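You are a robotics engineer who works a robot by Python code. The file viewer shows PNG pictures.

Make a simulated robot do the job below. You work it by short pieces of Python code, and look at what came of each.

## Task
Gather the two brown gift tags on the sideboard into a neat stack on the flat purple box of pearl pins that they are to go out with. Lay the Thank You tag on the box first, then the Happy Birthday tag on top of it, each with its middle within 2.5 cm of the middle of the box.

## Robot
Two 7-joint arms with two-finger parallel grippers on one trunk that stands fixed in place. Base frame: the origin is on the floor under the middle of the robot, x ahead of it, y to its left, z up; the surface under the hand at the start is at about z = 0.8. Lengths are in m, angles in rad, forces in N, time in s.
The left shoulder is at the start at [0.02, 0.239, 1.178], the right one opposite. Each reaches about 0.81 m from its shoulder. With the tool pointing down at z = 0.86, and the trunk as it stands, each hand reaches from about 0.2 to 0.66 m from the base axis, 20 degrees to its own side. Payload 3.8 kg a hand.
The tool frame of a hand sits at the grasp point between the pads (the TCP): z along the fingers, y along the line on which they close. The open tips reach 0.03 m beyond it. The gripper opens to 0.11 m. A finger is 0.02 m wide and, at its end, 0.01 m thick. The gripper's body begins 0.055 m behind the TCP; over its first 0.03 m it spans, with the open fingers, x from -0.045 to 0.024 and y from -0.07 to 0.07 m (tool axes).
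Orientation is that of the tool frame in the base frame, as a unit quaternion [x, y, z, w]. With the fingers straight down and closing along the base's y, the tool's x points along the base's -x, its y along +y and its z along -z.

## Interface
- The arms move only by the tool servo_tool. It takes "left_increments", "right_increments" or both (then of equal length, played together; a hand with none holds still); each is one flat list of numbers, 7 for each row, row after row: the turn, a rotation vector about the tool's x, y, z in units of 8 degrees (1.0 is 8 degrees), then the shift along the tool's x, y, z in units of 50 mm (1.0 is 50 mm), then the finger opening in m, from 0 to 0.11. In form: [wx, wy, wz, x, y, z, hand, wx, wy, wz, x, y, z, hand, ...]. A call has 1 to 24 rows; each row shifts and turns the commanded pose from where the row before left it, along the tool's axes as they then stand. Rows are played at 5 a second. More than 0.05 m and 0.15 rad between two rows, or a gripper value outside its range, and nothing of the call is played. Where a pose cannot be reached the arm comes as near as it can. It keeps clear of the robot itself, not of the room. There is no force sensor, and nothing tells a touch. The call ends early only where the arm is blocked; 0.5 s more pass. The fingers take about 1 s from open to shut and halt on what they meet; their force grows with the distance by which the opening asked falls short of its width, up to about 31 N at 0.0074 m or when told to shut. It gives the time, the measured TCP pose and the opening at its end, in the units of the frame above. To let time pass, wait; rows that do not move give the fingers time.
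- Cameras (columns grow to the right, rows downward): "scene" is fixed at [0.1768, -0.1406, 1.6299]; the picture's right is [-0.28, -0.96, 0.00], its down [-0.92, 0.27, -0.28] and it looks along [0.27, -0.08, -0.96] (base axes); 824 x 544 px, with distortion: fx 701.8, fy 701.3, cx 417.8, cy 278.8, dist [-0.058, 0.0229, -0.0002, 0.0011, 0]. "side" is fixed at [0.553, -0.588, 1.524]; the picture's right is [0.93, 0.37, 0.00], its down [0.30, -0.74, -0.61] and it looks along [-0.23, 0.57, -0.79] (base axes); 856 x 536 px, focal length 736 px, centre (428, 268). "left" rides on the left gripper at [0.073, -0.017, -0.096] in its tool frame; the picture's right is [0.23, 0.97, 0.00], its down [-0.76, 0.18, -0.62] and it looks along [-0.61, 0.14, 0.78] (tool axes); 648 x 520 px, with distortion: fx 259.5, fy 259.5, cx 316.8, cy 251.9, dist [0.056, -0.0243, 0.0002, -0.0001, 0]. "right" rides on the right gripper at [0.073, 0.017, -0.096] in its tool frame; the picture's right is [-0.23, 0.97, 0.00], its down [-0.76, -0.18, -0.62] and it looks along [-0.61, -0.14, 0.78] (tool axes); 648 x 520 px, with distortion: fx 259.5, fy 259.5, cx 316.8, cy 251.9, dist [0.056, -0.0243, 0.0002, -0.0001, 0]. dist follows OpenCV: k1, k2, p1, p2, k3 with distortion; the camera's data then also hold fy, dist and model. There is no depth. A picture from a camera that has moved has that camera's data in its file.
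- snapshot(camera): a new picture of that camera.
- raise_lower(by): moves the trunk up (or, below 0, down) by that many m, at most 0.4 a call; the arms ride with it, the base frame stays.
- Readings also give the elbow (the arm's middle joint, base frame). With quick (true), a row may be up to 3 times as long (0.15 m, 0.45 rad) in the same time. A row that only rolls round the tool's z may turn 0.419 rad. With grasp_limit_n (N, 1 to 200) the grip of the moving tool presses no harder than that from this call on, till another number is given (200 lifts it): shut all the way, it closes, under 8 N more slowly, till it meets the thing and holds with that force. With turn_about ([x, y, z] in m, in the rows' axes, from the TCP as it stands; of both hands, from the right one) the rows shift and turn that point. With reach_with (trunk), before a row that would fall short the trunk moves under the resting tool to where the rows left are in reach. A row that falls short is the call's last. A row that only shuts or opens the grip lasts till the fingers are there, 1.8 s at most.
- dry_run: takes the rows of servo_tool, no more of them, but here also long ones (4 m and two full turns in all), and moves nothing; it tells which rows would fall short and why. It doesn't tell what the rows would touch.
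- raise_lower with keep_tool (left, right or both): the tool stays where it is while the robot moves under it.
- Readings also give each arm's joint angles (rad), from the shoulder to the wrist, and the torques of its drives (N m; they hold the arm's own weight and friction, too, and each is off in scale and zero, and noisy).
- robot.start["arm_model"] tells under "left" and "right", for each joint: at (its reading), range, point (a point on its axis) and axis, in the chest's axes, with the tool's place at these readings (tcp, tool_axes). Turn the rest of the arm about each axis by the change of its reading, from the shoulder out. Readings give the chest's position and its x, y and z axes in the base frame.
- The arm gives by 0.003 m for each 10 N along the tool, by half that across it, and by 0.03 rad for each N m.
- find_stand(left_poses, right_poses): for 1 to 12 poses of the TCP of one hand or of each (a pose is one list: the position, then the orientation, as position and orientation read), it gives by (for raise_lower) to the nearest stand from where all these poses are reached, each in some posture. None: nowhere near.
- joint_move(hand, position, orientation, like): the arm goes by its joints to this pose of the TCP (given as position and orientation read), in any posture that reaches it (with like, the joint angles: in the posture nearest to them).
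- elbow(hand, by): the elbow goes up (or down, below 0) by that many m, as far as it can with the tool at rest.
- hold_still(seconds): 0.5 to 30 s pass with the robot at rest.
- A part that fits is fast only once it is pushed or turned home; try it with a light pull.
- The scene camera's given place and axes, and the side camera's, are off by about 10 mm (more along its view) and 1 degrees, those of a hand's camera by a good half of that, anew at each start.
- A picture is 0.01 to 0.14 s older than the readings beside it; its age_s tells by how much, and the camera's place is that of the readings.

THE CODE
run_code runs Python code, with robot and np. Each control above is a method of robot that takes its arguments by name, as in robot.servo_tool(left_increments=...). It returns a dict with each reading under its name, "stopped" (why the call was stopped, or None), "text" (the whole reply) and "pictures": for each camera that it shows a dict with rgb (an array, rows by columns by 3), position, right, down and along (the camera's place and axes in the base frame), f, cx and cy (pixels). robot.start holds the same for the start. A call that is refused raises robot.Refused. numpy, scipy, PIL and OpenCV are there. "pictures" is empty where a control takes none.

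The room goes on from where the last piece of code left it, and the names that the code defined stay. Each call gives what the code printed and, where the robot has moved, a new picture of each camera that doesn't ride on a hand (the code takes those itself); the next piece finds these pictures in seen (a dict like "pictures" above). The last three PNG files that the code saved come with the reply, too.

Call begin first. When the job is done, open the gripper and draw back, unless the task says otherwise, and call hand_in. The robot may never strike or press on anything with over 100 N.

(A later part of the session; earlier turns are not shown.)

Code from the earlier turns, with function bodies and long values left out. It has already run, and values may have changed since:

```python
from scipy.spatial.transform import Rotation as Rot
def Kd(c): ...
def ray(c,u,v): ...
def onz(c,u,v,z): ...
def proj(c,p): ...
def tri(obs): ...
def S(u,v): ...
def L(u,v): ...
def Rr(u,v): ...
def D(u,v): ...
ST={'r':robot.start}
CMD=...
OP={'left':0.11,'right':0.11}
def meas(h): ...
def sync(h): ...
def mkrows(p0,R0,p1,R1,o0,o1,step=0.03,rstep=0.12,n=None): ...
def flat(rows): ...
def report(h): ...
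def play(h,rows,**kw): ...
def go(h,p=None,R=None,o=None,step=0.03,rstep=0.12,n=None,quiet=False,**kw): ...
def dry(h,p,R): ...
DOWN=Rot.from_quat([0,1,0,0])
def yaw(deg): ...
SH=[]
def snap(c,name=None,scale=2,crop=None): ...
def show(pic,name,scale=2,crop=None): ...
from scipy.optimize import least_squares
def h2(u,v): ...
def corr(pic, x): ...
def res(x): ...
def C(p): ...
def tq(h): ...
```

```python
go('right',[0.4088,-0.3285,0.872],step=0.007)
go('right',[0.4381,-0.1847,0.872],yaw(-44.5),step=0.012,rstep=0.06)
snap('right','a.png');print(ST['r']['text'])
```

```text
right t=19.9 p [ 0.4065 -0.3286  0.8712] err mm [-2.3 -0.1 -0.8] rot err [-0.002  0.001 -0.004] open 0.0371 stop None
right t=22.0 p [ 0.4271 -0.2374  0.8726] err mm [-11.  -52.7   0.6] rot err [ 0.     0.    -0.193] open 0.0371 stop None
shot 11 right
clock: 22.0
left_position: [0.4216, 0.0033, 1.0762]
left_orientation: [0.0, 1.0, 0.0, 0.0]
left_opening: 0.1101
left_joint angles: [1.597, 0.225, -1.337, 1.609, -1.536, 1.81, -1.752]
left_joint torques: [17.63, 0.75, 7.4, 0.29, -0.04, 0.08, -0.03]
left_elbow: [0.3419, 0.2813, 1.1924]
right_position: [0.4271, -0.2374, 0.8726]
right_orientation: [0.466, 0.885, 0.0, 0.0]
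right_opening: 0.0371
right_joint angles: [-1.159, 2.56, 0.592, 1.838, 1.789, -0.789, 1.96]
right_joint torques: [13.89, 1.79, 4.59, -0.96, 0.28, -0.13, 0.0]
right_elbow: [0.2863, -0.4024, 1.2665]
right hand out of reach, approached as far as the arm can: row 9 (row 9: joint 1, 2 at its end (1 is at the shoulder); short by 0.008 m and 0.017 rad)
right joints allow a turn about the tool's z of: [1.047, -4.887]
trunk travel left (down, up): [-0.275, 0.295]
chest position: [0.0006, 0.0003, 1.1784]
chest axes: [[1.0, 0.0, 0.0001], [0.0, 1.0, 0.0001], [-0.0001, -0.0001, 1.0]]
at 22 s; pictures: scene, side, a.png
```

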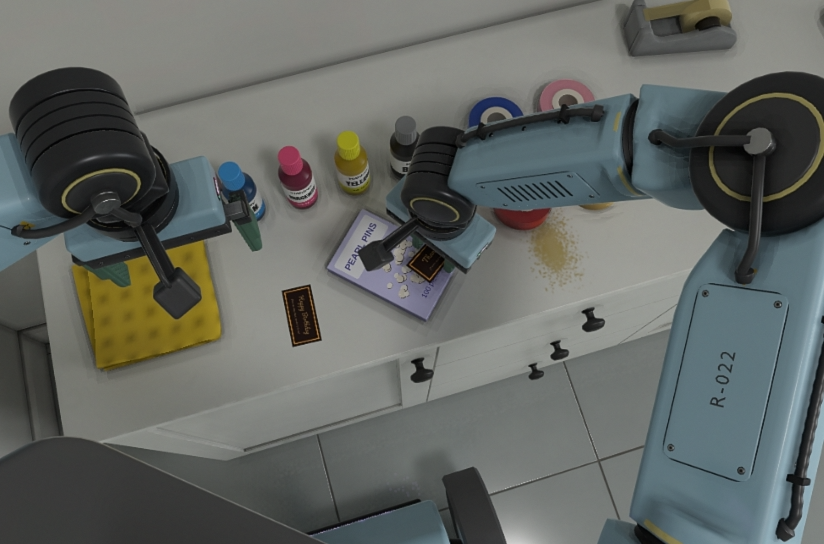

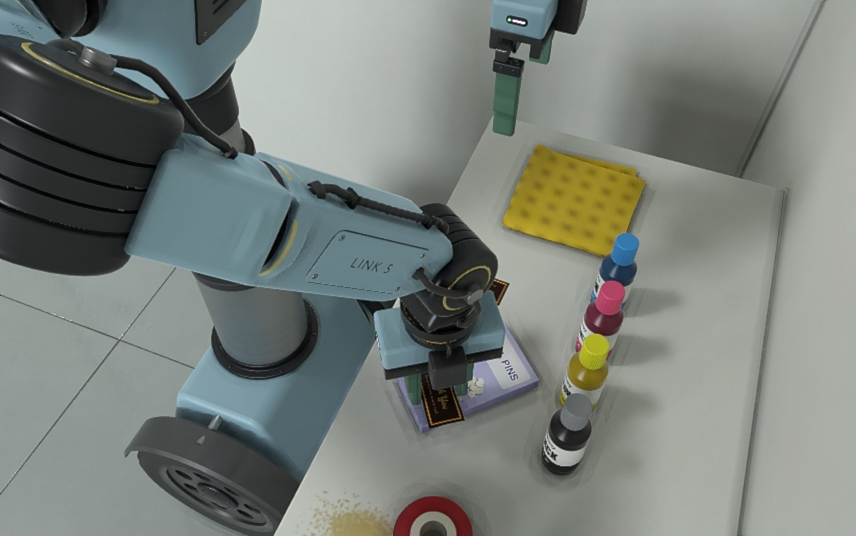

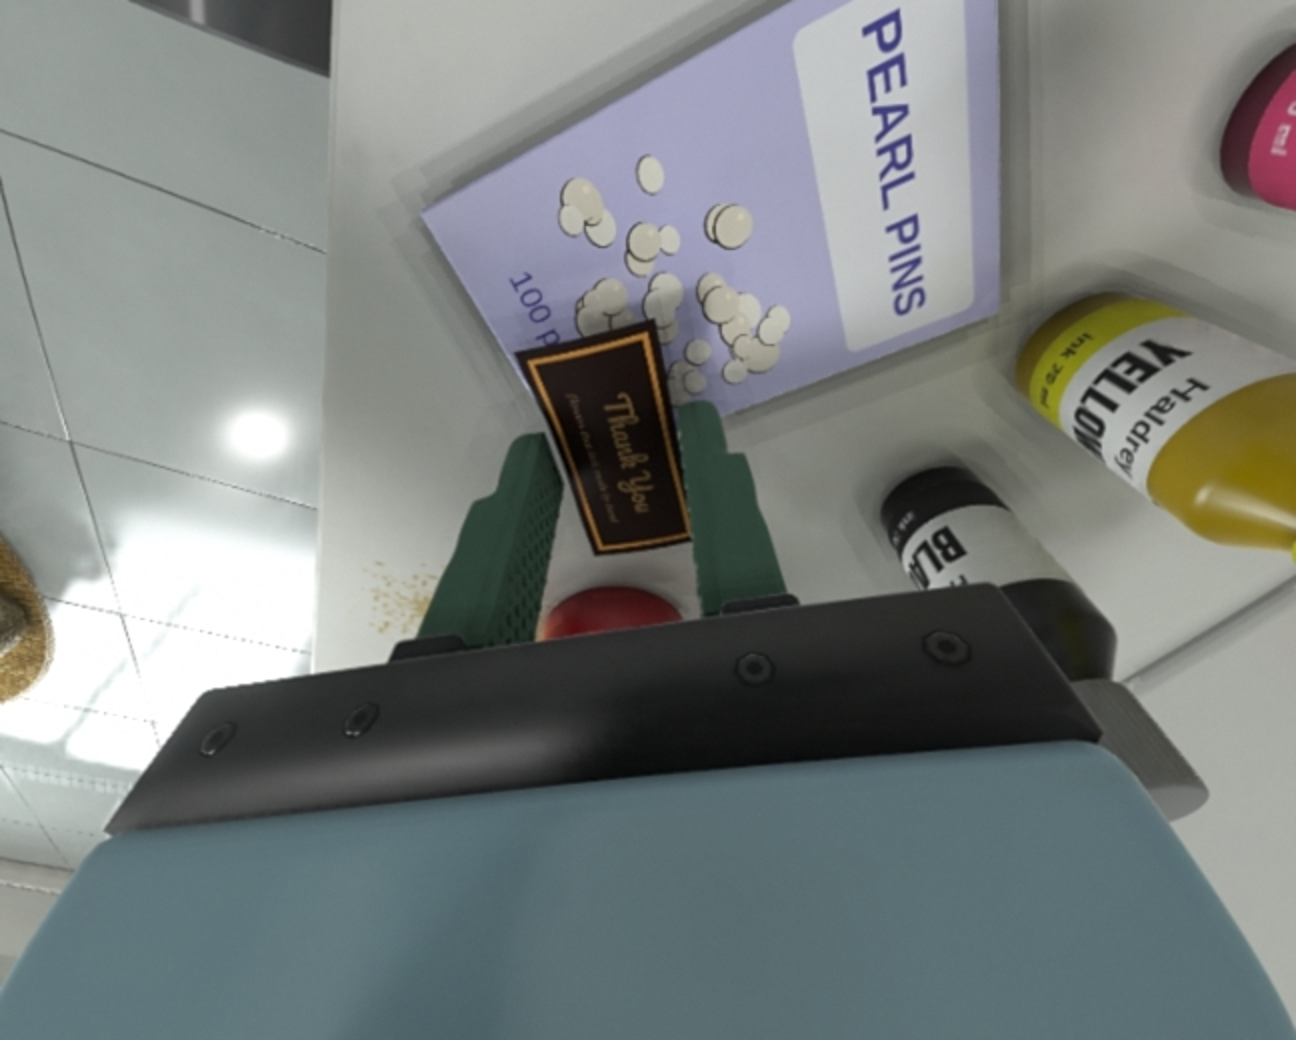

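```python
sync('right')
dry('right',[0.4381,-0.1847,0.872],yaw(-44.5))
dry('right',[0.4381,-0.1847,0.845],yaw(-44.5))
print(robot.find_stand(right_poses=[[0.4381,-0.1847,0.845,*yaw(-44.5).as_quat()],[0.4381,-0.1847,0.9,*yaw(-44.5).as_quat()]]))
```

```text
right hand would fall short: row 1, 2 (row 1: joint 1, 2 at its end (1 is at the shoulder); short by 0.026 m and 0.087 rad; another posture of the arm reaches the last pose; with reach_with the robot looks for a place from which the rows are in reach)
right hand would fall short: row 1, 2 (row 1: joint 1, 2 at its end (1 is at the shoulder); short by 0.03 m and 0.087 rad; another posture of the arm reaches the last pose; with reach_with the robot looks for a place from which the rows are in reach)
{'stopped': None, 'text': 'by: 0.0', 'by': 0.0, 'pictures': {}}
at 22 s; pictures: scene, side
```

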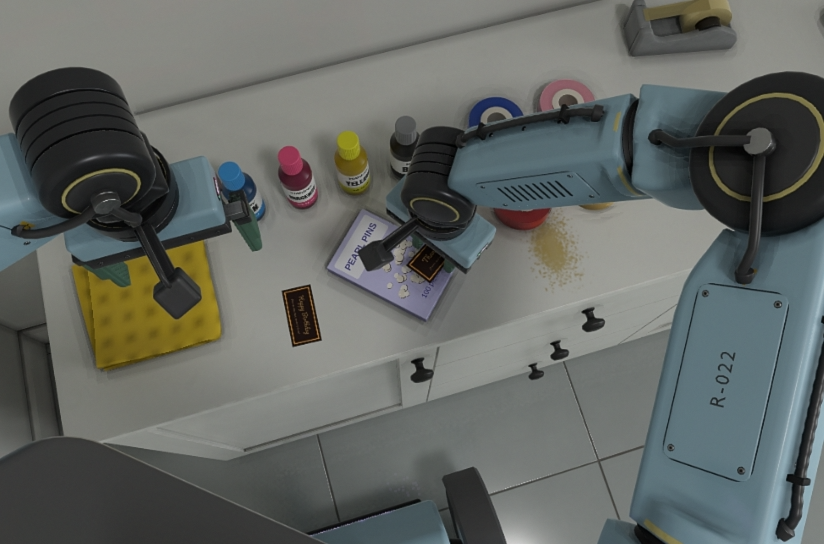

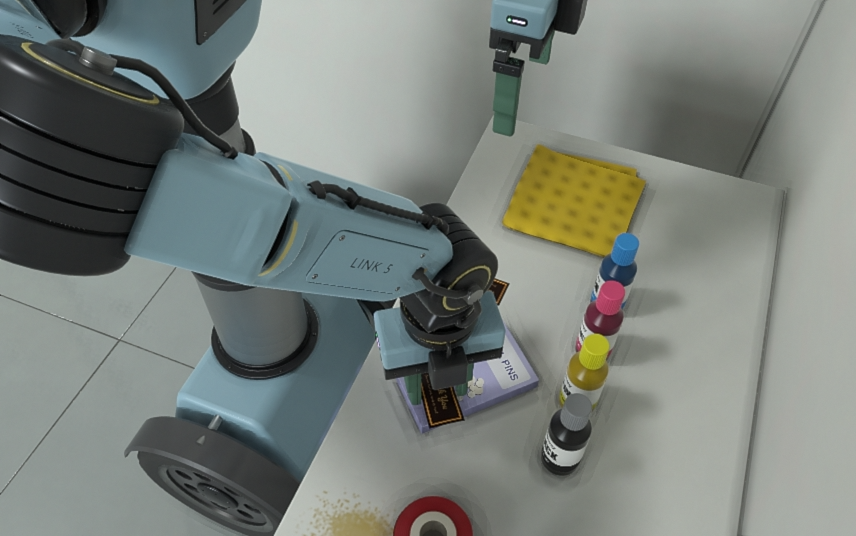

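```python
AM=robot.start['arm_model']
def fk(h,q):
    m=AM[h];R=np.eye(3);t=np.zeros(3)
    for i in range(7):
        a=np.array(m['axis'][i]);a/=np.linalg.norm(a);p=np.array(m['point'][i])
        Ri=Rot.from_rotvec(a*(q[i]-m['at'][i])).as_matrix()
        t=t+R@(p-Ri@p);R=R@Ri
    return R@np.array(m['tcp'])+t,Rot.from_matrix(R@np.array(m['tool_axes']).T)
def ik(h,p,R,cz,q0):
    rg=np.array(AM[h]['range'])
    def f(q):
        pp,RR=fk(h,q)
        marg=np.minimum(q-rg[:,0],rg[:,1]-q)
        return np.r_[(pp+[0,0,cz]-p)*100,(RR*R.inv()).as_rotvec()*20,(q-q0)*0.01,np.maximum(0,0.25-marg)*0.3]
    s=least_squares(f,np.clip(q0,rg[:,0]+1e-3,rg[:,1]-1e-3),bounds=(rg[:,0],rg[:,1]))
    return s.x,np.linalg.norm(s.fun[:3])/100,np.minimum(s.x-rg[:,0],rg[:,1]-s.x).min()
q=np.array(ST['r']['right_joint angles']);print(fk('right',q)[0]+[0,0,1.178])
for dz in [0,-0.08,-0.12,-0.15,-0.18,-0.22]:
    for p in ([0.4381,-0.1847,0.843],[0.4381,-0.1847,0.90]):
        print(dz,p[2],*ik('right',np.array(p),yaw(-44.5),1.178+dz,q))
ql=np.array(ST['r']['left_joint angles'])
for dz in [0,-0.15]:
  for p,y in [([0.407,-0.056,0.83],-2),([0.407,-0.056,0.83],178),([0.407,-0.056,0.83],-182),([0.438,-0.185,0.845],-44.5),([0.438,-0.185,0.845],135.5)]:
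    print('left',dz,p,y,*ik('left',np.array(p),yaw(y),1.178+dz,ql))
```

```text
[ 0.4277 -0.2369  0.8722]
0 0.843 [-1.1519  2.5656  0.5883  1.9124  1.6993 -0.6572  1.8886] 0.04002702007906692 2.220446049250313e-16
0 0.9 [-1.1519  2.5656  0.736   1.8689  1.7798 -0.8735  1.8508] 0.012807370484927827 2.220446049250313e-16
-0.08 0.843 [-1.1519  2.5656  0.8005  1.8478  1.8076 -0.9679  1.8396] 0.0045242586445355506 2.220446049250313e-16
-0.08 0.9 [-1.0651  2.5485  0.8675  1.8465  1.901  -1.0984  1.8008] 8.506918443439978e-06 0.01709225131881853
-0.12 0.843 [-1.0875  2.5633  0.8396  1.8436  1.8819 -1.0562  1.8094] 9.270197831731214e-06 0.00230569136290093
-0.12 0.9 [-1.021   2.5178  0.9402  1.8415  1.944  -1.2022  1.7825] 6.966587743993455e-06 0.047808689747336874
-0.15 0.843 [-1.0495  2.5379  0.8901  1.8467  1.9153 -1.1314  1.7945] 7.96505579464797e-06 0.027772228707423352
-0.15 0.9 [-0.9957  2.4997  1.0006  1.8268  1.9739 -1.2835  1.7707] 6.077062610985881e-06 0.06590610190534196
-0.18 0.843 [-1.0182  2.5158  0.9461  1.8404  1.9471 -1.2102  1.7812] 6.866925393208861e-06 0.04982786988175425
-0.18 0.9 [-0.9763  2.487   1.0649  1.8029  2.0013 -1.3668  1.7605] 5.435360621295915e-06 0.07864781990611958
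-0.22 0.843 [-0.9866  2.4935  1.0281  1.8176  1.9861 -1.3194  1.7661] 5.76790069412655e-06 0.0721375290736237
-0.22 0.9 [-0.9581  2.4798  1.1544  1.7567  2.0334 -1.4793  1.7487] 4.976132658565876e-06 0.08587984497908963
left 0 [0.407, -0.056, 0.83] -2 [ 1.2333  0.0557 -1.6366  1.4062 -1.8921  1.4369 -1.7932] 2.725381099876557e-08 0.4571210861340018
left 0 [0.407, -0.056, 0.83] 178 [ 0.8932  0.0004 -1.1856  1.406  -2.3162  1.7575  1.1601] 8.397854296367637e-08 0.24966235200252607
left 0 [0.407, -0.056, 0.83] -182 [ 0.8932  0.0004 -1.1856  1.406  -2.3162  1.7575  1.1601] 8.397855618813562e-08 0.24966235169579276
left 0 [0.438, -0.185, 0.845] -44.5 [ 1.2385 -0.4014 -1.5704  0.7432 -1.8788  1.4022 -2.7525] 0.007239101433393016 4.723832436326347e-12
left 0 [0.438, -0.185, 0.845] 135.5 [ 1.2386 -0.4014 -1.5704  0.743  -1.8788  1.402   0.3889] 0.007281116820416545 3.986810881428937e-13
left -0.15 [0.407, -0.056, 0.83] -2 [ 1.4598  0.0789 -1.4636  1.5404 -1.6849  1.6652 -1.7264] 1.0984271308866069e-08 0.3419010012781276
left -0.15 [0.407, -0.056, 0.83] 178 [ 1.3739  0.0652 -1.3612  1.5401 -1.7769  1.7574  1.3998] 1.0502554256776298e-07 0.2497059784645459
left -0.15 [0.407, -0.056, 0.83] -182 [ 1.3739  0.0652 -1.3612  1.5401 -1.7769  1.7574  1.3998] 1.0502555283445005e-07 0.2497059785100011
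left -0.15 [0.438, -0.185, 0.845] -44.5 [ 1.5874 -0.4014 -1.5706  0.8124 -1.556   1.5709 -2.7045] 0.0012408781790189624 4.2700232238956914e-11
left -0.15 [0.438, -0.185, 0.845] 135.5 [ 1.5874 -0.4014 -1.5706  0.8122 -1.556   1.5708  0.4369] 0.0012818032149715052 4.4986792069323656e-12
at 22 s; pictures: none, as the robot has not moved
```

```python
go('left',[0.40,0.14,1.15],DOWN)
r=robot.raise_lower(by=-0.15,keep_tool='right');ST['r']=r;print(r['text'])
sync('left');report('right');sync('right')
dry('right',[0.4381,-0.1847,0.872],yaw(-44.5))
dry('right',[0.4381,-0.1847,0.843],yaw(-44.5))
snap('right','a.png');
```

```text
left t=23.7 p [0.3993 0.14   1.1491] err mm [-0.7  0.  -0.9] rot err [0. 0. 0.] open 0.1101 stop None
clock: 26.4
left_position: [0.4005, 0.1406, 1.0011]
left_orientation: [0.0, 1.0, 0.0, 0.0]
left_opening: 0.1101
left_joint angles: [1.892, 0.637, -1.47, 1.838, -1.239, 1.778, -1.892]
left_joint torques: [15.85, -0.32, 7.25, -1.44, -0.08, 0.0, -0.04]
left_elbow: [0.2807, 0.4104, 1.1182]
right_position: [0.4254, -0.2362, 0.8727]
right_orientation: [0.466, 0.885, 0.002, 0.0]
right_opening: 0.0371
right_joint angles: [-0.843, 2.464, 0.696, 1.904, 2.026, -1.093, 1.836]
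right_joint torques: [12.29, 3.67, 5.34, -2.49, 0.2, -0.06, -0.01]
right_elbow: [0.2312, -0.4271, 1.1842]
trunk travel left (down, up): [-0.125, 0.445]
chest position: [-0.0011, -0.0003, 1.0294]
chest axes: [[1.0, 0.0, 0.0], [0.0, 1.0, 0.0], [0.0, 0.0, 1.0]]
right t=26.4 p [ 0.4254 -0.2362  0.8727] err mm [-1.7  1.2  0.1] rot err [ 0.004 -0.002  0.   ] open 0.0371 stop None
every row is in reach
every row is in reach
shot 12 right
at 26 s; pictures: scene, side, a.png
```

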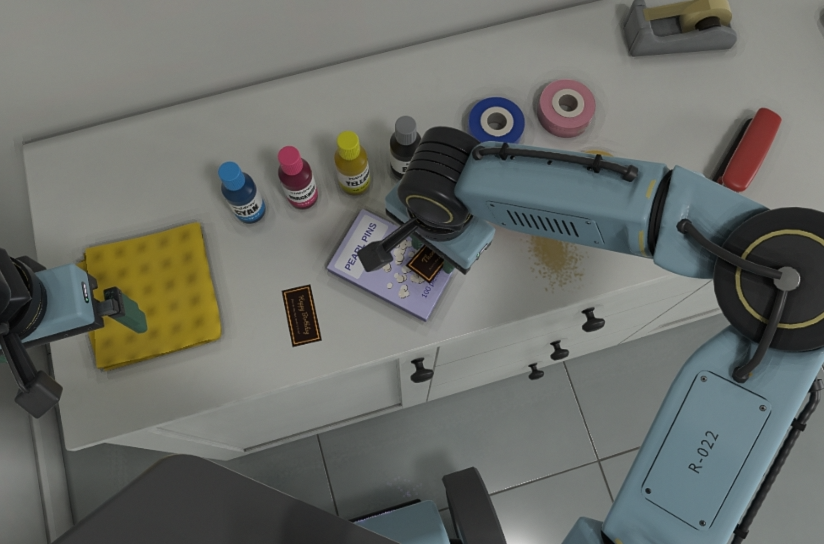

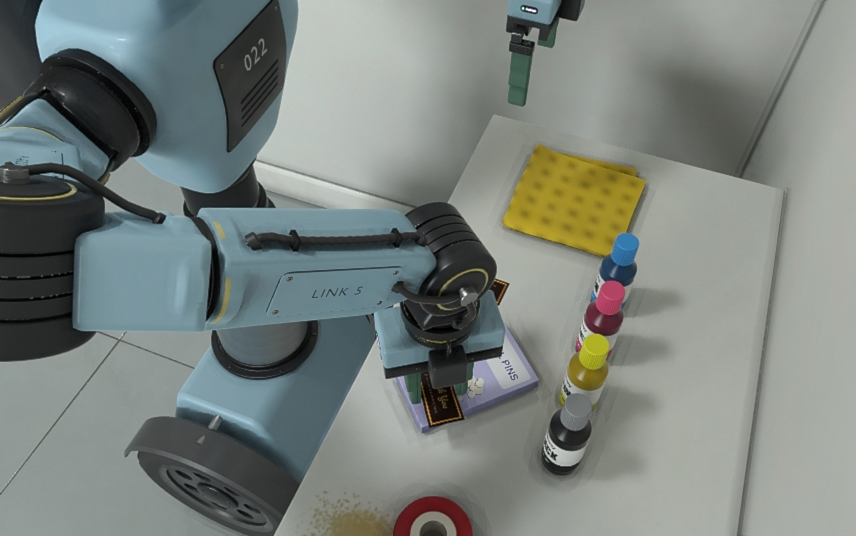

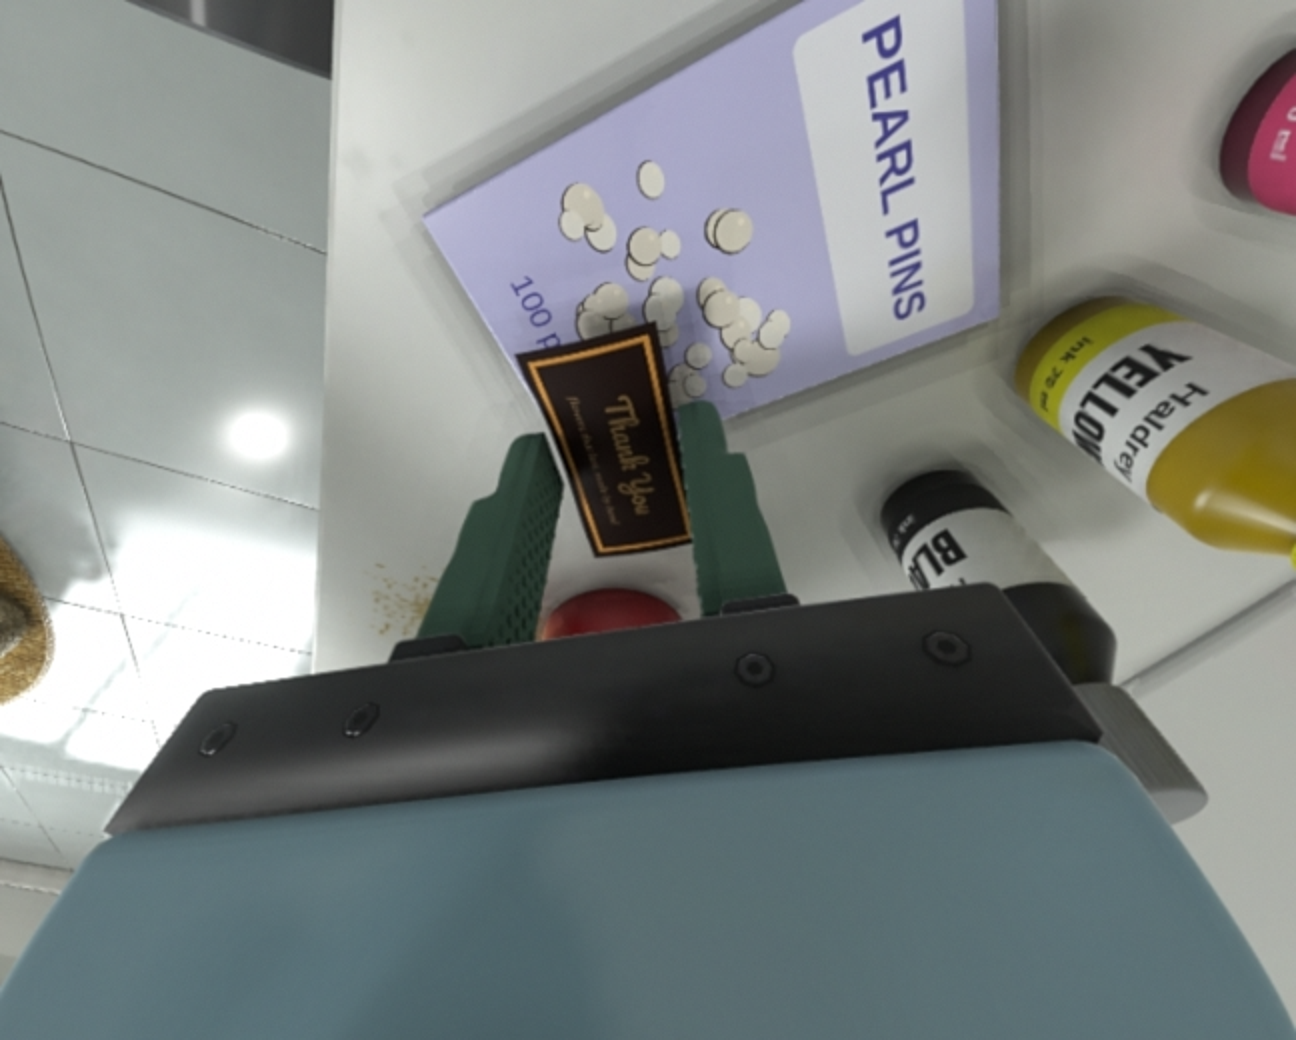

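```python
go('right',[0.4381,-0.1847,0.872],yaw(-44.5),step=0.012,rstep=0.06)
p=snap('right','a.png')
print(tri([(C(SH[12]),*h2(423,216)),(C(SH[4]),*h2(334,97)),(C(SH[1]),*h2(913,33)),(C(SH[0]),*h2(860,76))]))
print(tri([(C(SH[12]),*h2(999,317)),(C(SH[2]),*h2(1227,117)),(C(SH[1]),*h2(960,466)),(C(SH[0]),*h2(911,401))]))
print(tri([(C(SH[5]),*h2(688,206)),(C(SH[3]),*h2(676,37)),(C(SH[4]),*h2(568,156)),(C(SH[1]),*h2(722,303))]))
```

```text
right t=27.9 p [ 0.4403 -0.1853  0.8709] err mm [ 2.2 -0.6 -1.1] rot err [-0.004  0.002  0.002] open 0.0371 stop None
shot 13 right
(array([ 0.3562, -0.2051,  0.8134]), [0.0004, 0.0005, 0.0003, 0.0005])
(array([ 0.5173, -0.1675,  0.8167]), [0.0004, 0.0026, 0.0002, 0.002])
(array([ 0.4205, -0.2665,  0.809 ]), [0.0006, 0.0014, 0.0007, 0.0009])
at 28 s; pictures: scene, side, a.png
```

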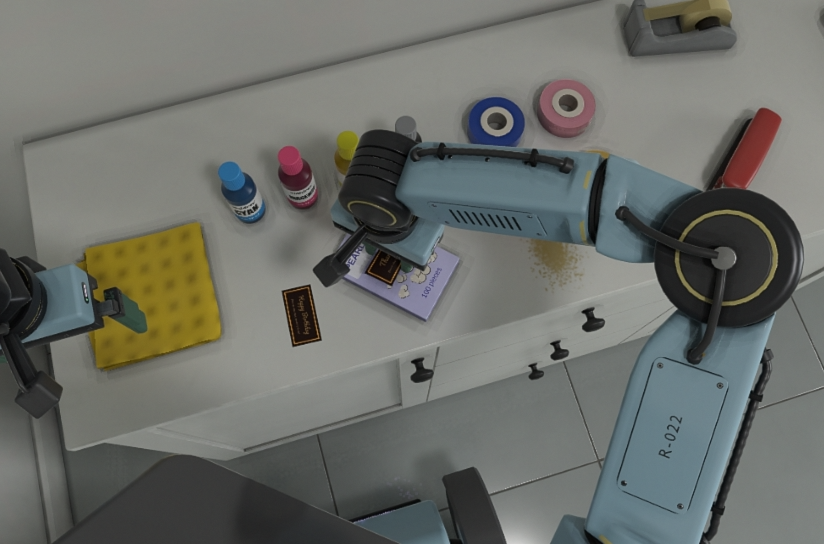

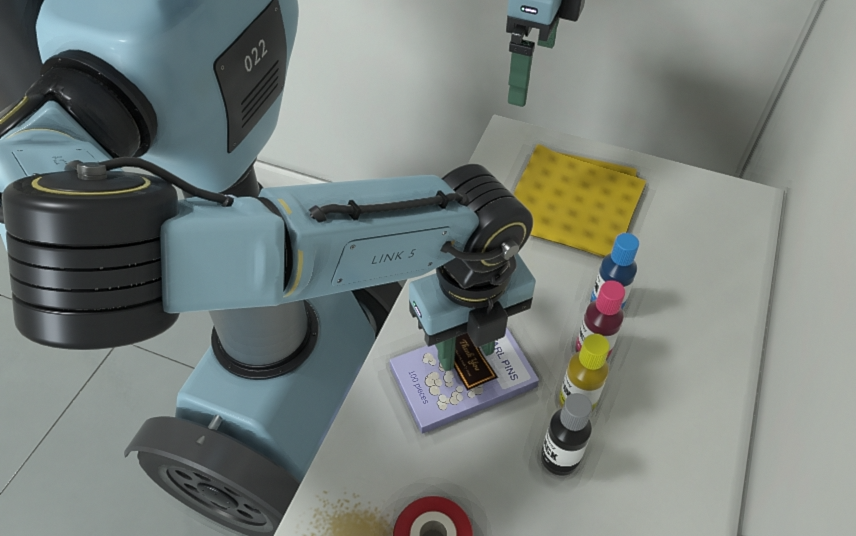

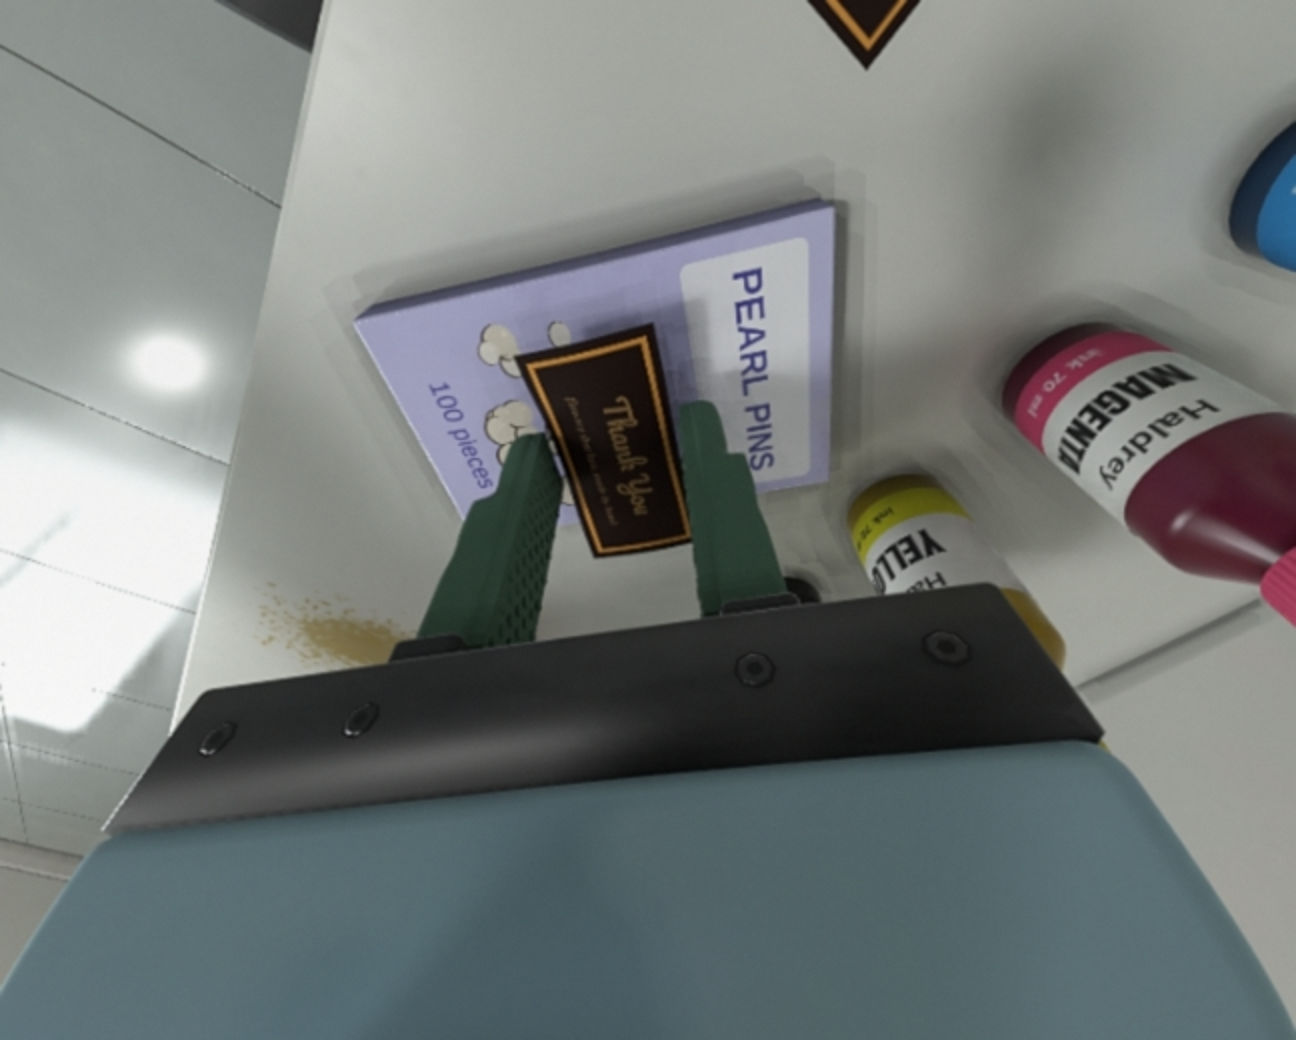

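```python
b=[onz(C(SH[13]),*h2(*uv),0.8125) for uv in [(355,321),(834,206),(829,482)]];print(b,(b[0]+b[2])/2,np.degrees(np.arctan2(*(b[2]-b[1])[1::-1])),np.degrees(np.arctan2(*(b[1]-b[0])[1::-1])))
BC=np.array([0.4375,-0.1850])
go('right',[*BC,0.853],step=0.005);print(tq('right'))
for z in np.arange(0.850,0.8405,-0.001):
    go('right',[*BC,z]); print('   ',tq('right'))
    if meas('right')[0][2]-z>0.0009: break
snap('right','a.png',3,(150,90,470,330));
```

```text
[array([ 0.3565, -0.2066,  0.8125]), array([ 0.4537, -0.1058,  0.8125]), array([ 0.5205, -0.1698,  0.8125])] [ 0.4385 -0.1882  0.8125] -43.75284417587517 46.04900839660452
right t=28.9 p [ 0.4378 -0.1843  0.8516] err mm [ 0.3  0.7 -1.4] rot err [-0.004  0.002  0.002] open 0.0371 stop None
[13.46  2.31  5.56 -2.11  0.23 -0.08  0.01]
right t=29.4 p [ 0.4385 -0.1852  0.8489] err mm [ 1.  -0.2 -1.1] rot err [-0.004  0.002  0.002] open 0.0371 stop None
    [13.92  2.09  5.6  -1.91  0.23 -0.11 -0.02]
right t=29.9 p [ 0.4387 -0.1858  0.8474] err mm [ 1.2 -0.8 -1.6] rot err [-0.004  0.002  0.002] open 0.0371 stop None
    [13.68  2.23  5.46 -1.85  0.23 -0.1   0.  ]
right t=30.4 p [ 0.4375 -0.1841  0.8472] err mm [ 0.   0.9 -0.8] rot err [-0.004  0.002  0.002] open 0.0371 stop None
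    [13.67  2.21  5.5  -2.01  0.24 -0.1   0.  ]
right t=30.9 p [ 0.438  -0.1847  0.8461] err mm [ 0.5  0.3 -0.9] rot err [-0.004  0.002  0.002] open 0.0371 stop None
    [13.76  2.07  5.47 -1.92  0.26 -0.12  0.  ]
right t=31.3 p [ 0.438  -0.1847  0.846 ] err mm [0.5 0.3 0. ] rot err [-0.003 -0.001  0.002] open 0.0371 stop None
    [12.62  2.06  5.   -1.72  0.21  0.03  0.02]
right t=31.8 p [ 0.438  -0.1847  0.8459] err mm [0.5 0.3 0.9] rot err [-0.003 -0.001  0.003] open 0.0371 stop None
    [12.14  1.66  4.51 -1.32  0.38 -0.15 -0.09]
shot 14 right
at 32 s; pictures: scene, side, a.png
```

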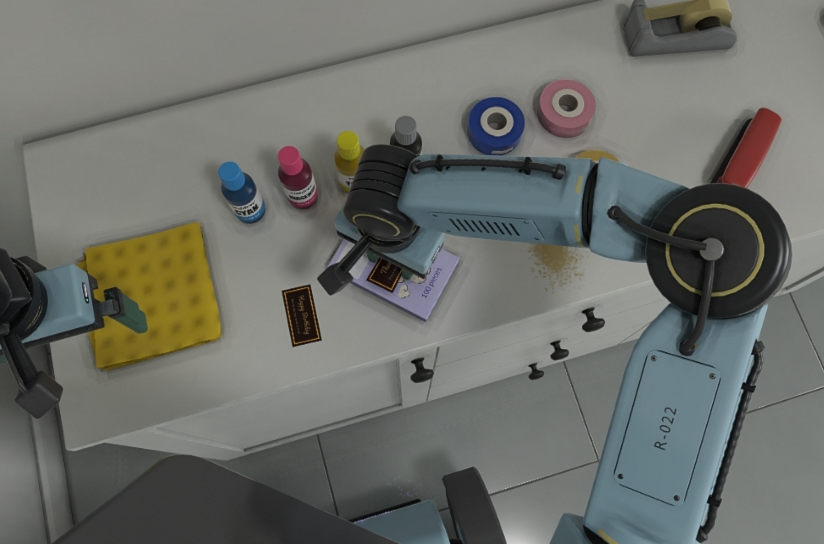

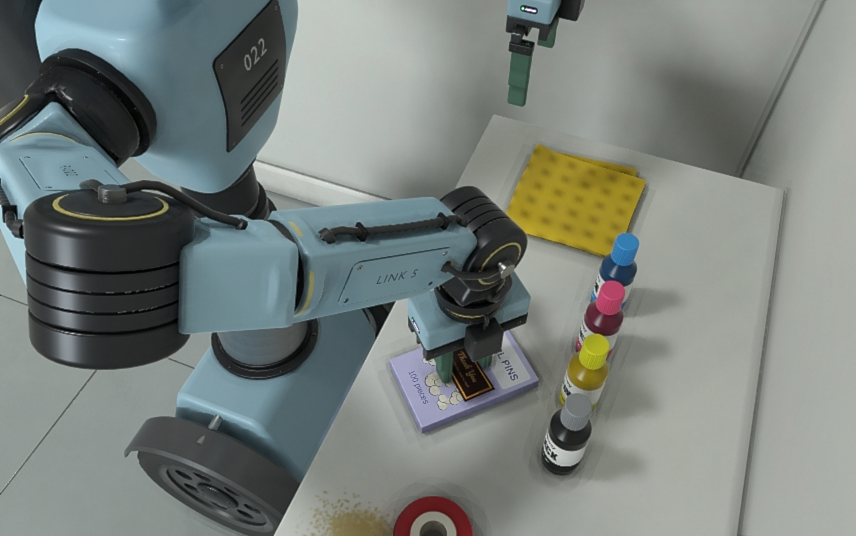

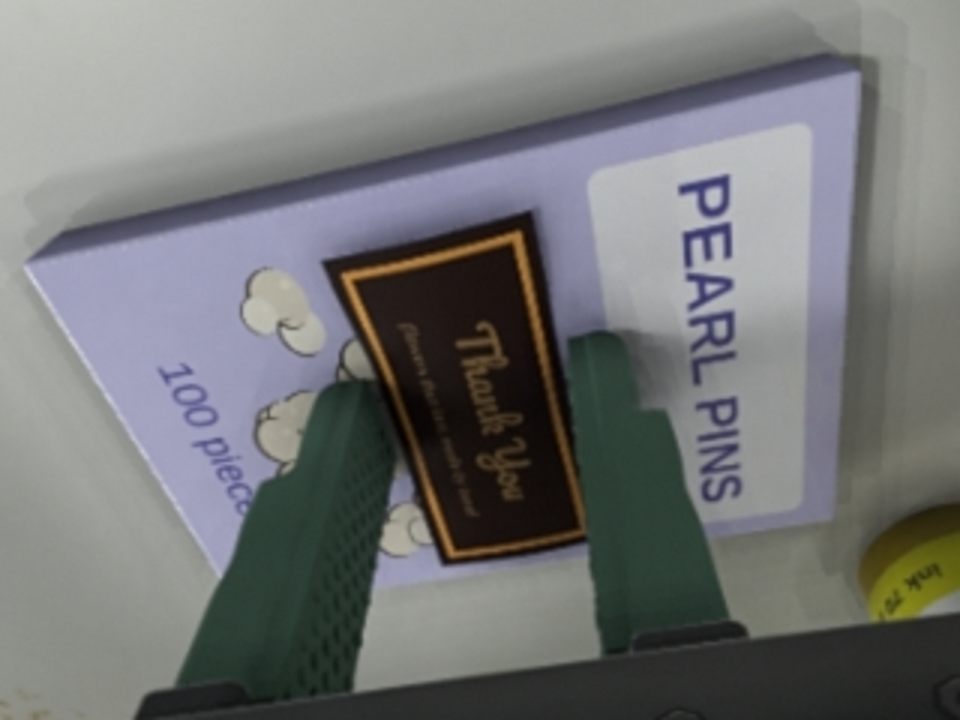

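```python
go('right',[*BC,0.8472])
go('right',o=0.041,n=1)
go('right',o=0.050,n=1)
snap('right','a.png',3,(150,90,470,330))
go('right',[*BC,0.87],step=0.008)
go('right',[*BC,0.92],step=0.02)
snap('right','b.png');
```

```text
right t=32.2 p [ 0.438  -0.1847  0.846 ] err mm [ 0.5  0.3 -1.2] rot err [-0.002  0.001  0.003] open 0.0372 stop None
right t=32.9 p [ 0.438  -0.1849  0.8464] err mm [ 0.5  0.1 -0.8] rot err [-0.002  0.001  0.003] open 0.0412 stop None
right t=33.5 p [ 0.4379 -0.1848  0.8464] err mm [ 0.4  0.2 -0.8] rot err [-0.002  0.001  0.003] open 0.0501 stop None
shot 15 right
right t=34.6 p [ 0.438  -0.1853  0.8699] err mm [ 0.5 -0.3 -0.1] rot err [-0.002  0.001  0.003] open 0.0501 stop None
right t=35.6 p [ 0.438  -0.1854  0.9196] err mm [ 0.5 -0.4 -0.4] rot err [-0.002  0.001  0.003] open 0.0501 stop None
shot 16 right
at 36 s; pictures: scene, side, a.png, b.png
```

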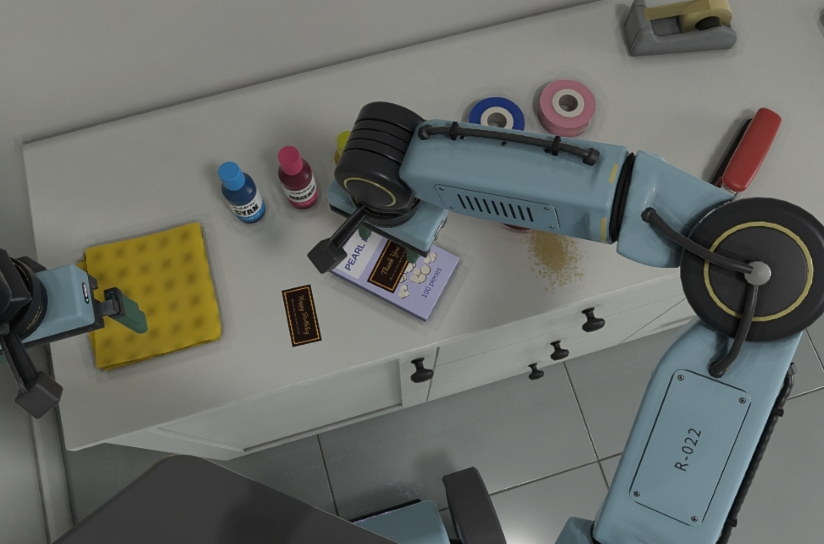

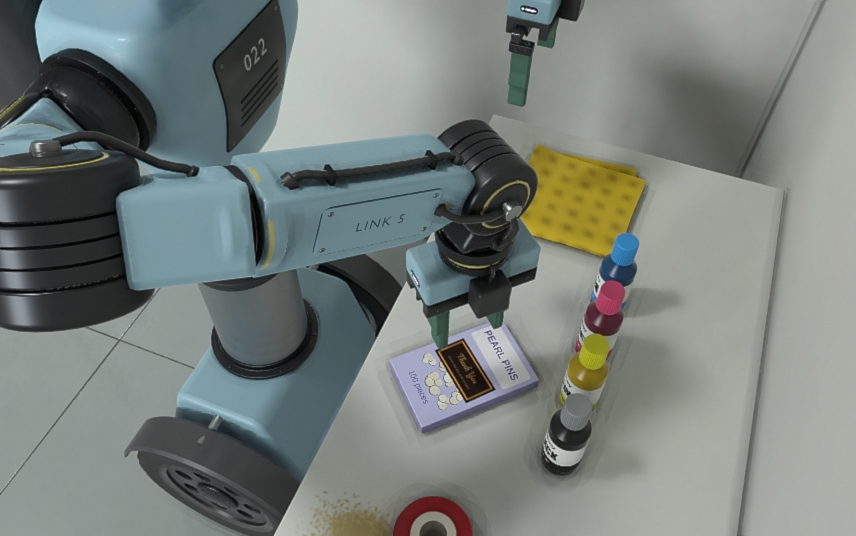

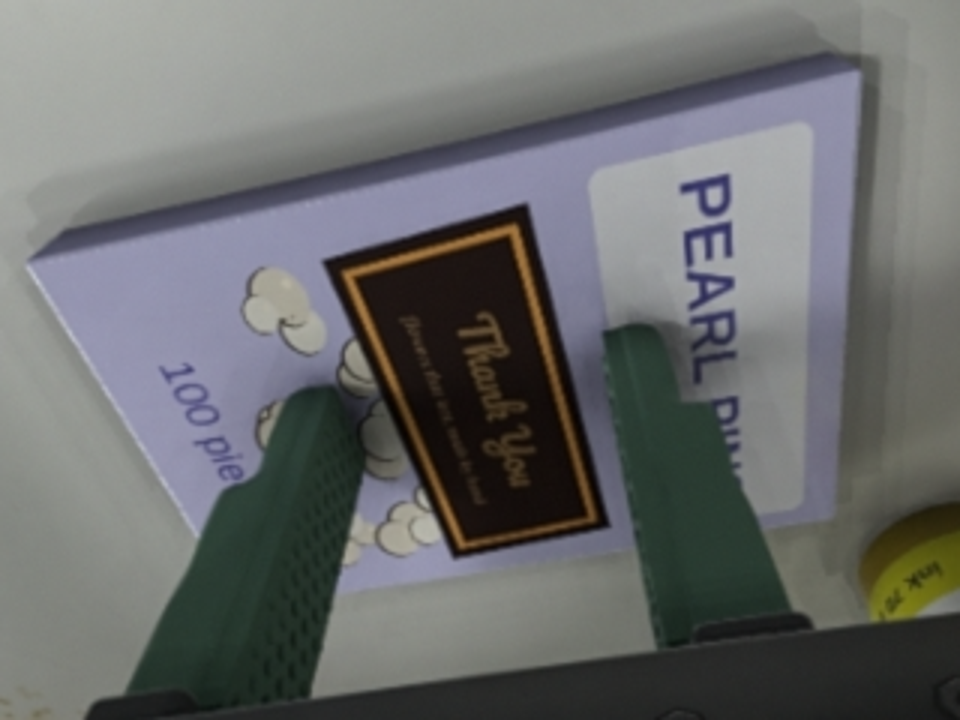

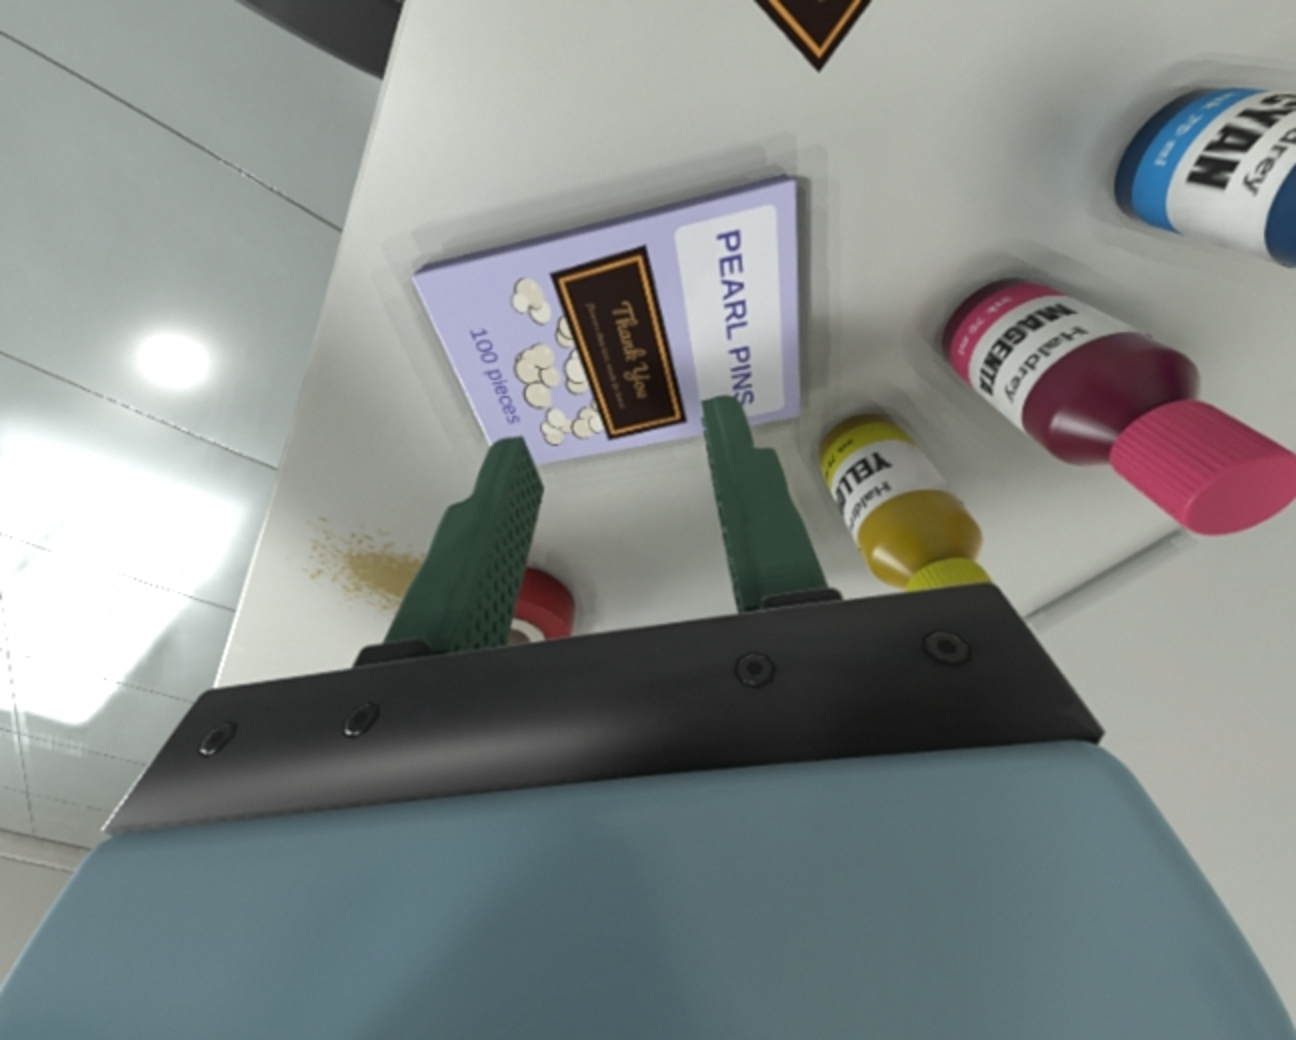

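```python
ty=np.array([onz(C(SH[16]),*h2(*uv),0.8135) for uv in [(646,245),(686,421),(608,440),(550,274)]])
bb=np.array([onz(C(SH[16]),*h2(*uv),0.8135) for uv in [(413,275),(797,180),(800,416)]])
def ang(v): return round(float(np.degrees(np.arctan2(v[1],v[0]))),1)
print(ty.mean(0),ang(ty[1]-ty[0]),ang(ty[2]-ty[3]),(bb[0]+bb[2])/2,ang(bb[2]-bb[1]),ang(bb[1]-bb[0]))
go('right',[0.438,-0.185,0.98],step=0.03)
go('right',[0.40,-0.47,1.0],yaw(0),0.11)
go('left',[0.42,-0.03,0.97],yaw(0))
snap('left','a.png')
def drypath(h,poses,n=6):
    p0,R0=CMD[h];rows=[]
    for p,R in poses:
        rows+=mkrows(p0,R0,np.array(p,float),R,OP[h],OP[h],n=n);p0,R0=np.array(p,float),R
    print(robot.dry_run(**{h+'_increments':flat(rows)})['text'])
drypath('left',[([0.407,-0.056,0.829],yaw(-2)),([0.407,-0.056,0.875],yaw(-2)),([0.438,-0.185,0.875],yaw(135.5)),([0.438,-0.185,0.846],yaw(135.5))])
print(ST['r']['text'])
```

```text
[ 0.4396 -0.1874  0.8135] -41.5 -41.4 [ 0.4391 -0.1868  0.8135] -44.1 46.0
right t=36.5 p [ 0.4386 -0.1848  0.9797] err mm [ 0.6  0.2 -0.3] rot err [-0.002  0.001  0.003] open 0.0501 stop None
right t=39.0 p [ 0.4034 -0.4703  0.9986] err mm [ 3.4 -0.3 -1.4] rot err [-0.004  0.     0.006] open 0.1101 stop None
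left t=40.6 p [ 0.4204 -0.0281  0.9683] err mm [ 0.4  1.9 -1.7] rot err [0.002 0.002 0.   ] open 0.1101 stop None
shot 17 left
every row is in reach
clock: 40.6
left_position: [0.4204, -0.0281, 0.9683]
left_orientation: [0.0, 1.0, 0.001, -0.001]
left_opening: 0.1101
left_joint angles: [1.85, 0.136, -1.524, 1.477, -1.3, 1.681, -1.778]
left_joint torques: [17.41, 1.73, 7.55, -1.12, -0.12, 0.0, 0.03]
left_elbow: [0.33, 0.2536, 1.1177]
right_position: [0.4016, -0.4692, 1.0002]
right_orientation: [-0.003, 1.0, -0.004, 0.0]
right_opening: 0.1101
right_joint angles: [-0.646, 1.936, 0.887, 1.599, 1.866, -1.763, 0.309]
right_joint torques: [9.31, 10.09, 6.58, -1.28, 0.32, -0.16, -0.05]
right_elbow: [0.118, -0.5317, 1.1223]
left joints allow a turn about the tool's z of: [1.222, -5.411]
trunk travel left (down, up): [-0.125, 0.445]
chest position: [-0.0003, -0.001, 1.0272]
chest axes: [[1.0, 0.0, 0.0], [0.0, 1.0, -0.0003], [0.0, 0.0003, 1.0]]
at 41 s; pictures: scene, side, a.png
```

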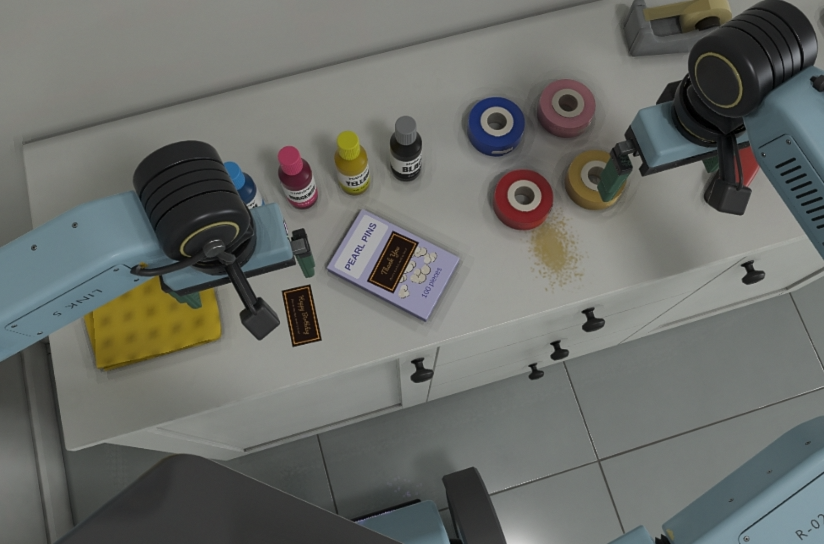

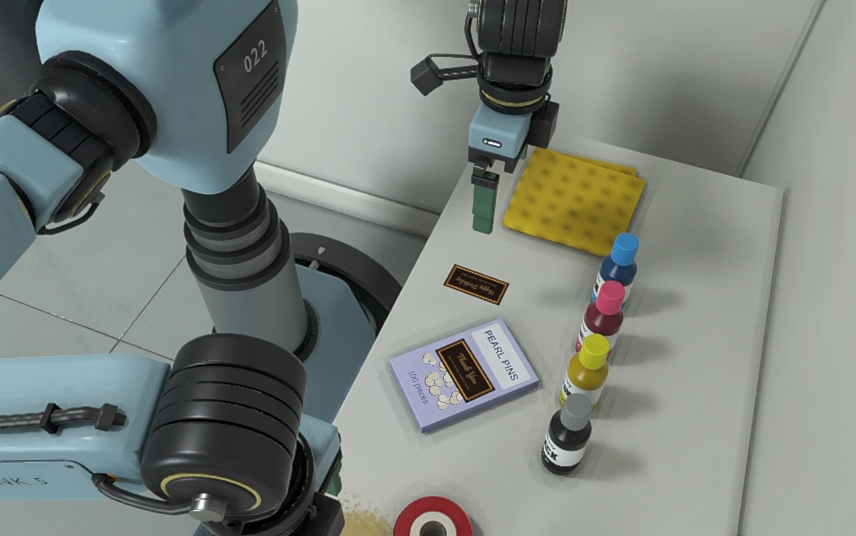

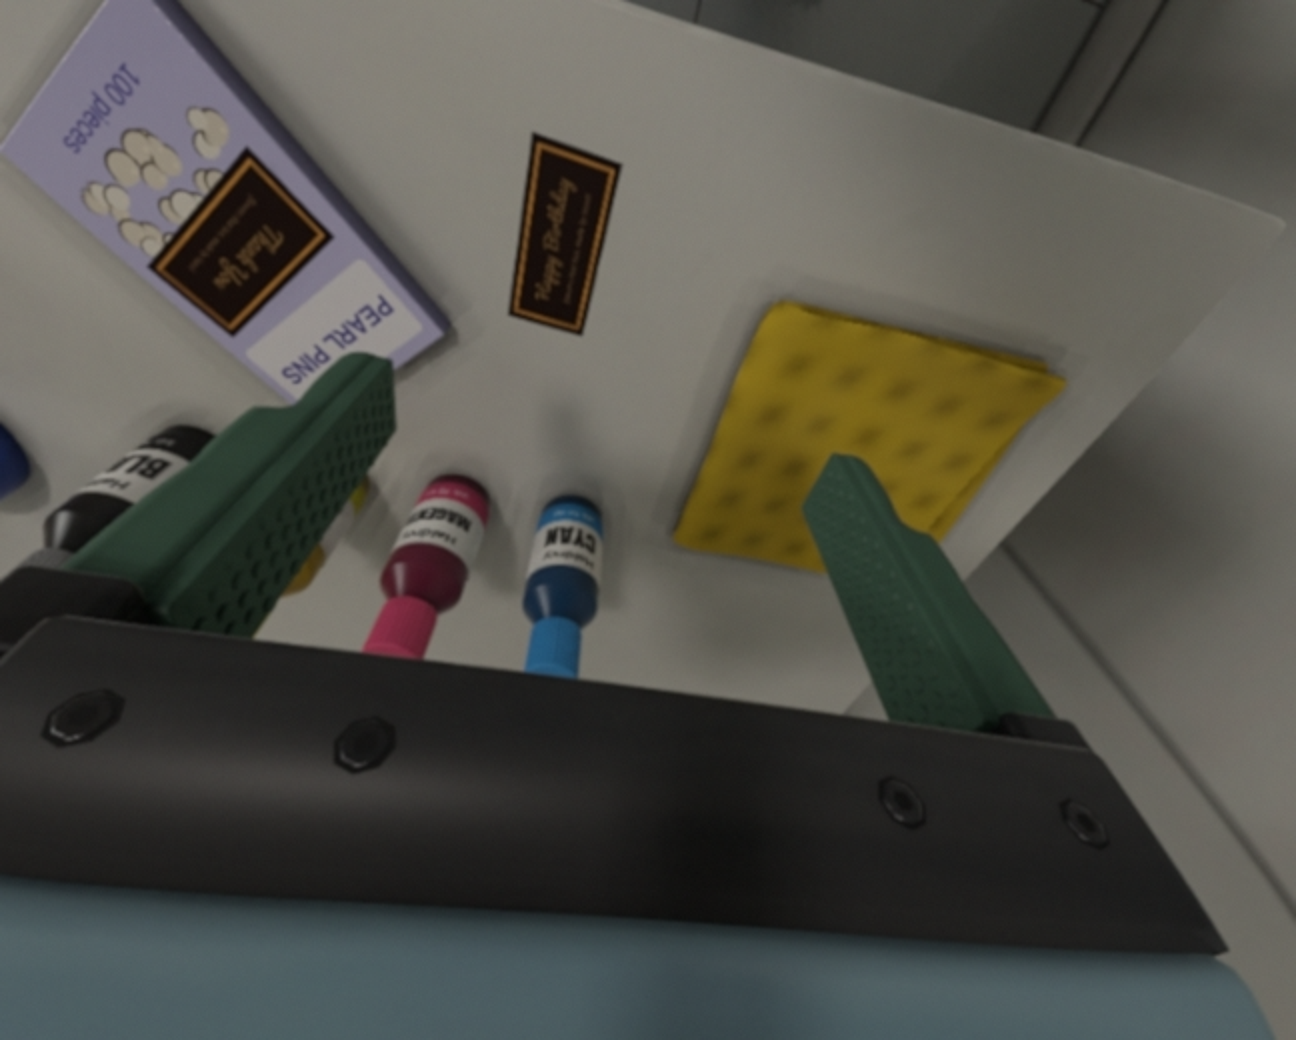

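```python
go('left',[0.407,-0.056,0.90],yaw(-2),0.054)
snap('left','a.png')
go('left',[0.41,-0.09,0.92],yaw(70))
snap('left','b.png')
go('left',[0.438,-0.185,0.91],yaw(138.5))
go('left',[0.438,-0.185,0.87],step=0.015)
snap('left','c.png');print(ST['r']['text'])
```

```text
left t=41.7 p [ 0.4071 -0.0558  0.8988] err mm [ 0.1  0.2 -1.2] rot err [ 0.002  0.002 -0.001] open 0.0544 stop None
shot 18 left
left t=44.3 p [ 0.4083 -0.0885  0.9186] err mm [-1.7  1.5 -1.4] rot err [0.002 0.001 0.004] open 0.0544 stop None
shot 19 left
left t=46.8 p [ 0.4363 -0.1832  0.908 ] err mm [-1.7  1.8 -2. ] rot err [ 0.002 -0.001 -0.017] open 0.0544 stop None
left t=47.9 p [ 0.4356 -0.1827  0.8681] err mm [-2.4  2.3 -1.9] rot err [-0.    -0.    -0.017] open 0.0544 stop None
shot 20 left
clock: 47.9
left_position: [0.4356, -0.1827, 0.8681]
left_orientation: [0.932, -0.362, 0.0, 0.0]
left_opening: 0.0544
left_joint angles: [1.674, -0.403, -1.637, 0.81, -1.428, 1.56, 0.468]
left_joint torques: [17.2, 1.15, 5.23, -0.52, -0.15, 0.0, -0.01]
left_elbow: [0.3023, 0.0849, 1.0575]
right_position: [0.4015, -0.4696, 1.0]
right_orientation: [-0.003, 1.0, -0.003, 0.0]
right_opening: 0.1101
right_joint angles: [-0.649, 1.932, 0.885, 1.604, 1.862, -1.758, 0.309]
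right_joint torques: [9.46, 10.71, 6.51, -1.28, 0.28, -0.18, -0.03]
right_elbow: [0.1199, -0.5317, 1.1269]
left joints allow a turn about the tool's z of: [3.491, -2.443]
trunk travel left (down, up): [-0.125, 0.445]
chest position: [-0.0008, 0.0014, 1.0308]
chest axes: [[1.0, 0.0, 0.0001], [0.0, 1.0, 0.0], [-0.0001, 0.0, 1.0]]
at 48 s; pictures: scene, side, a.png, b.png, c.png
```

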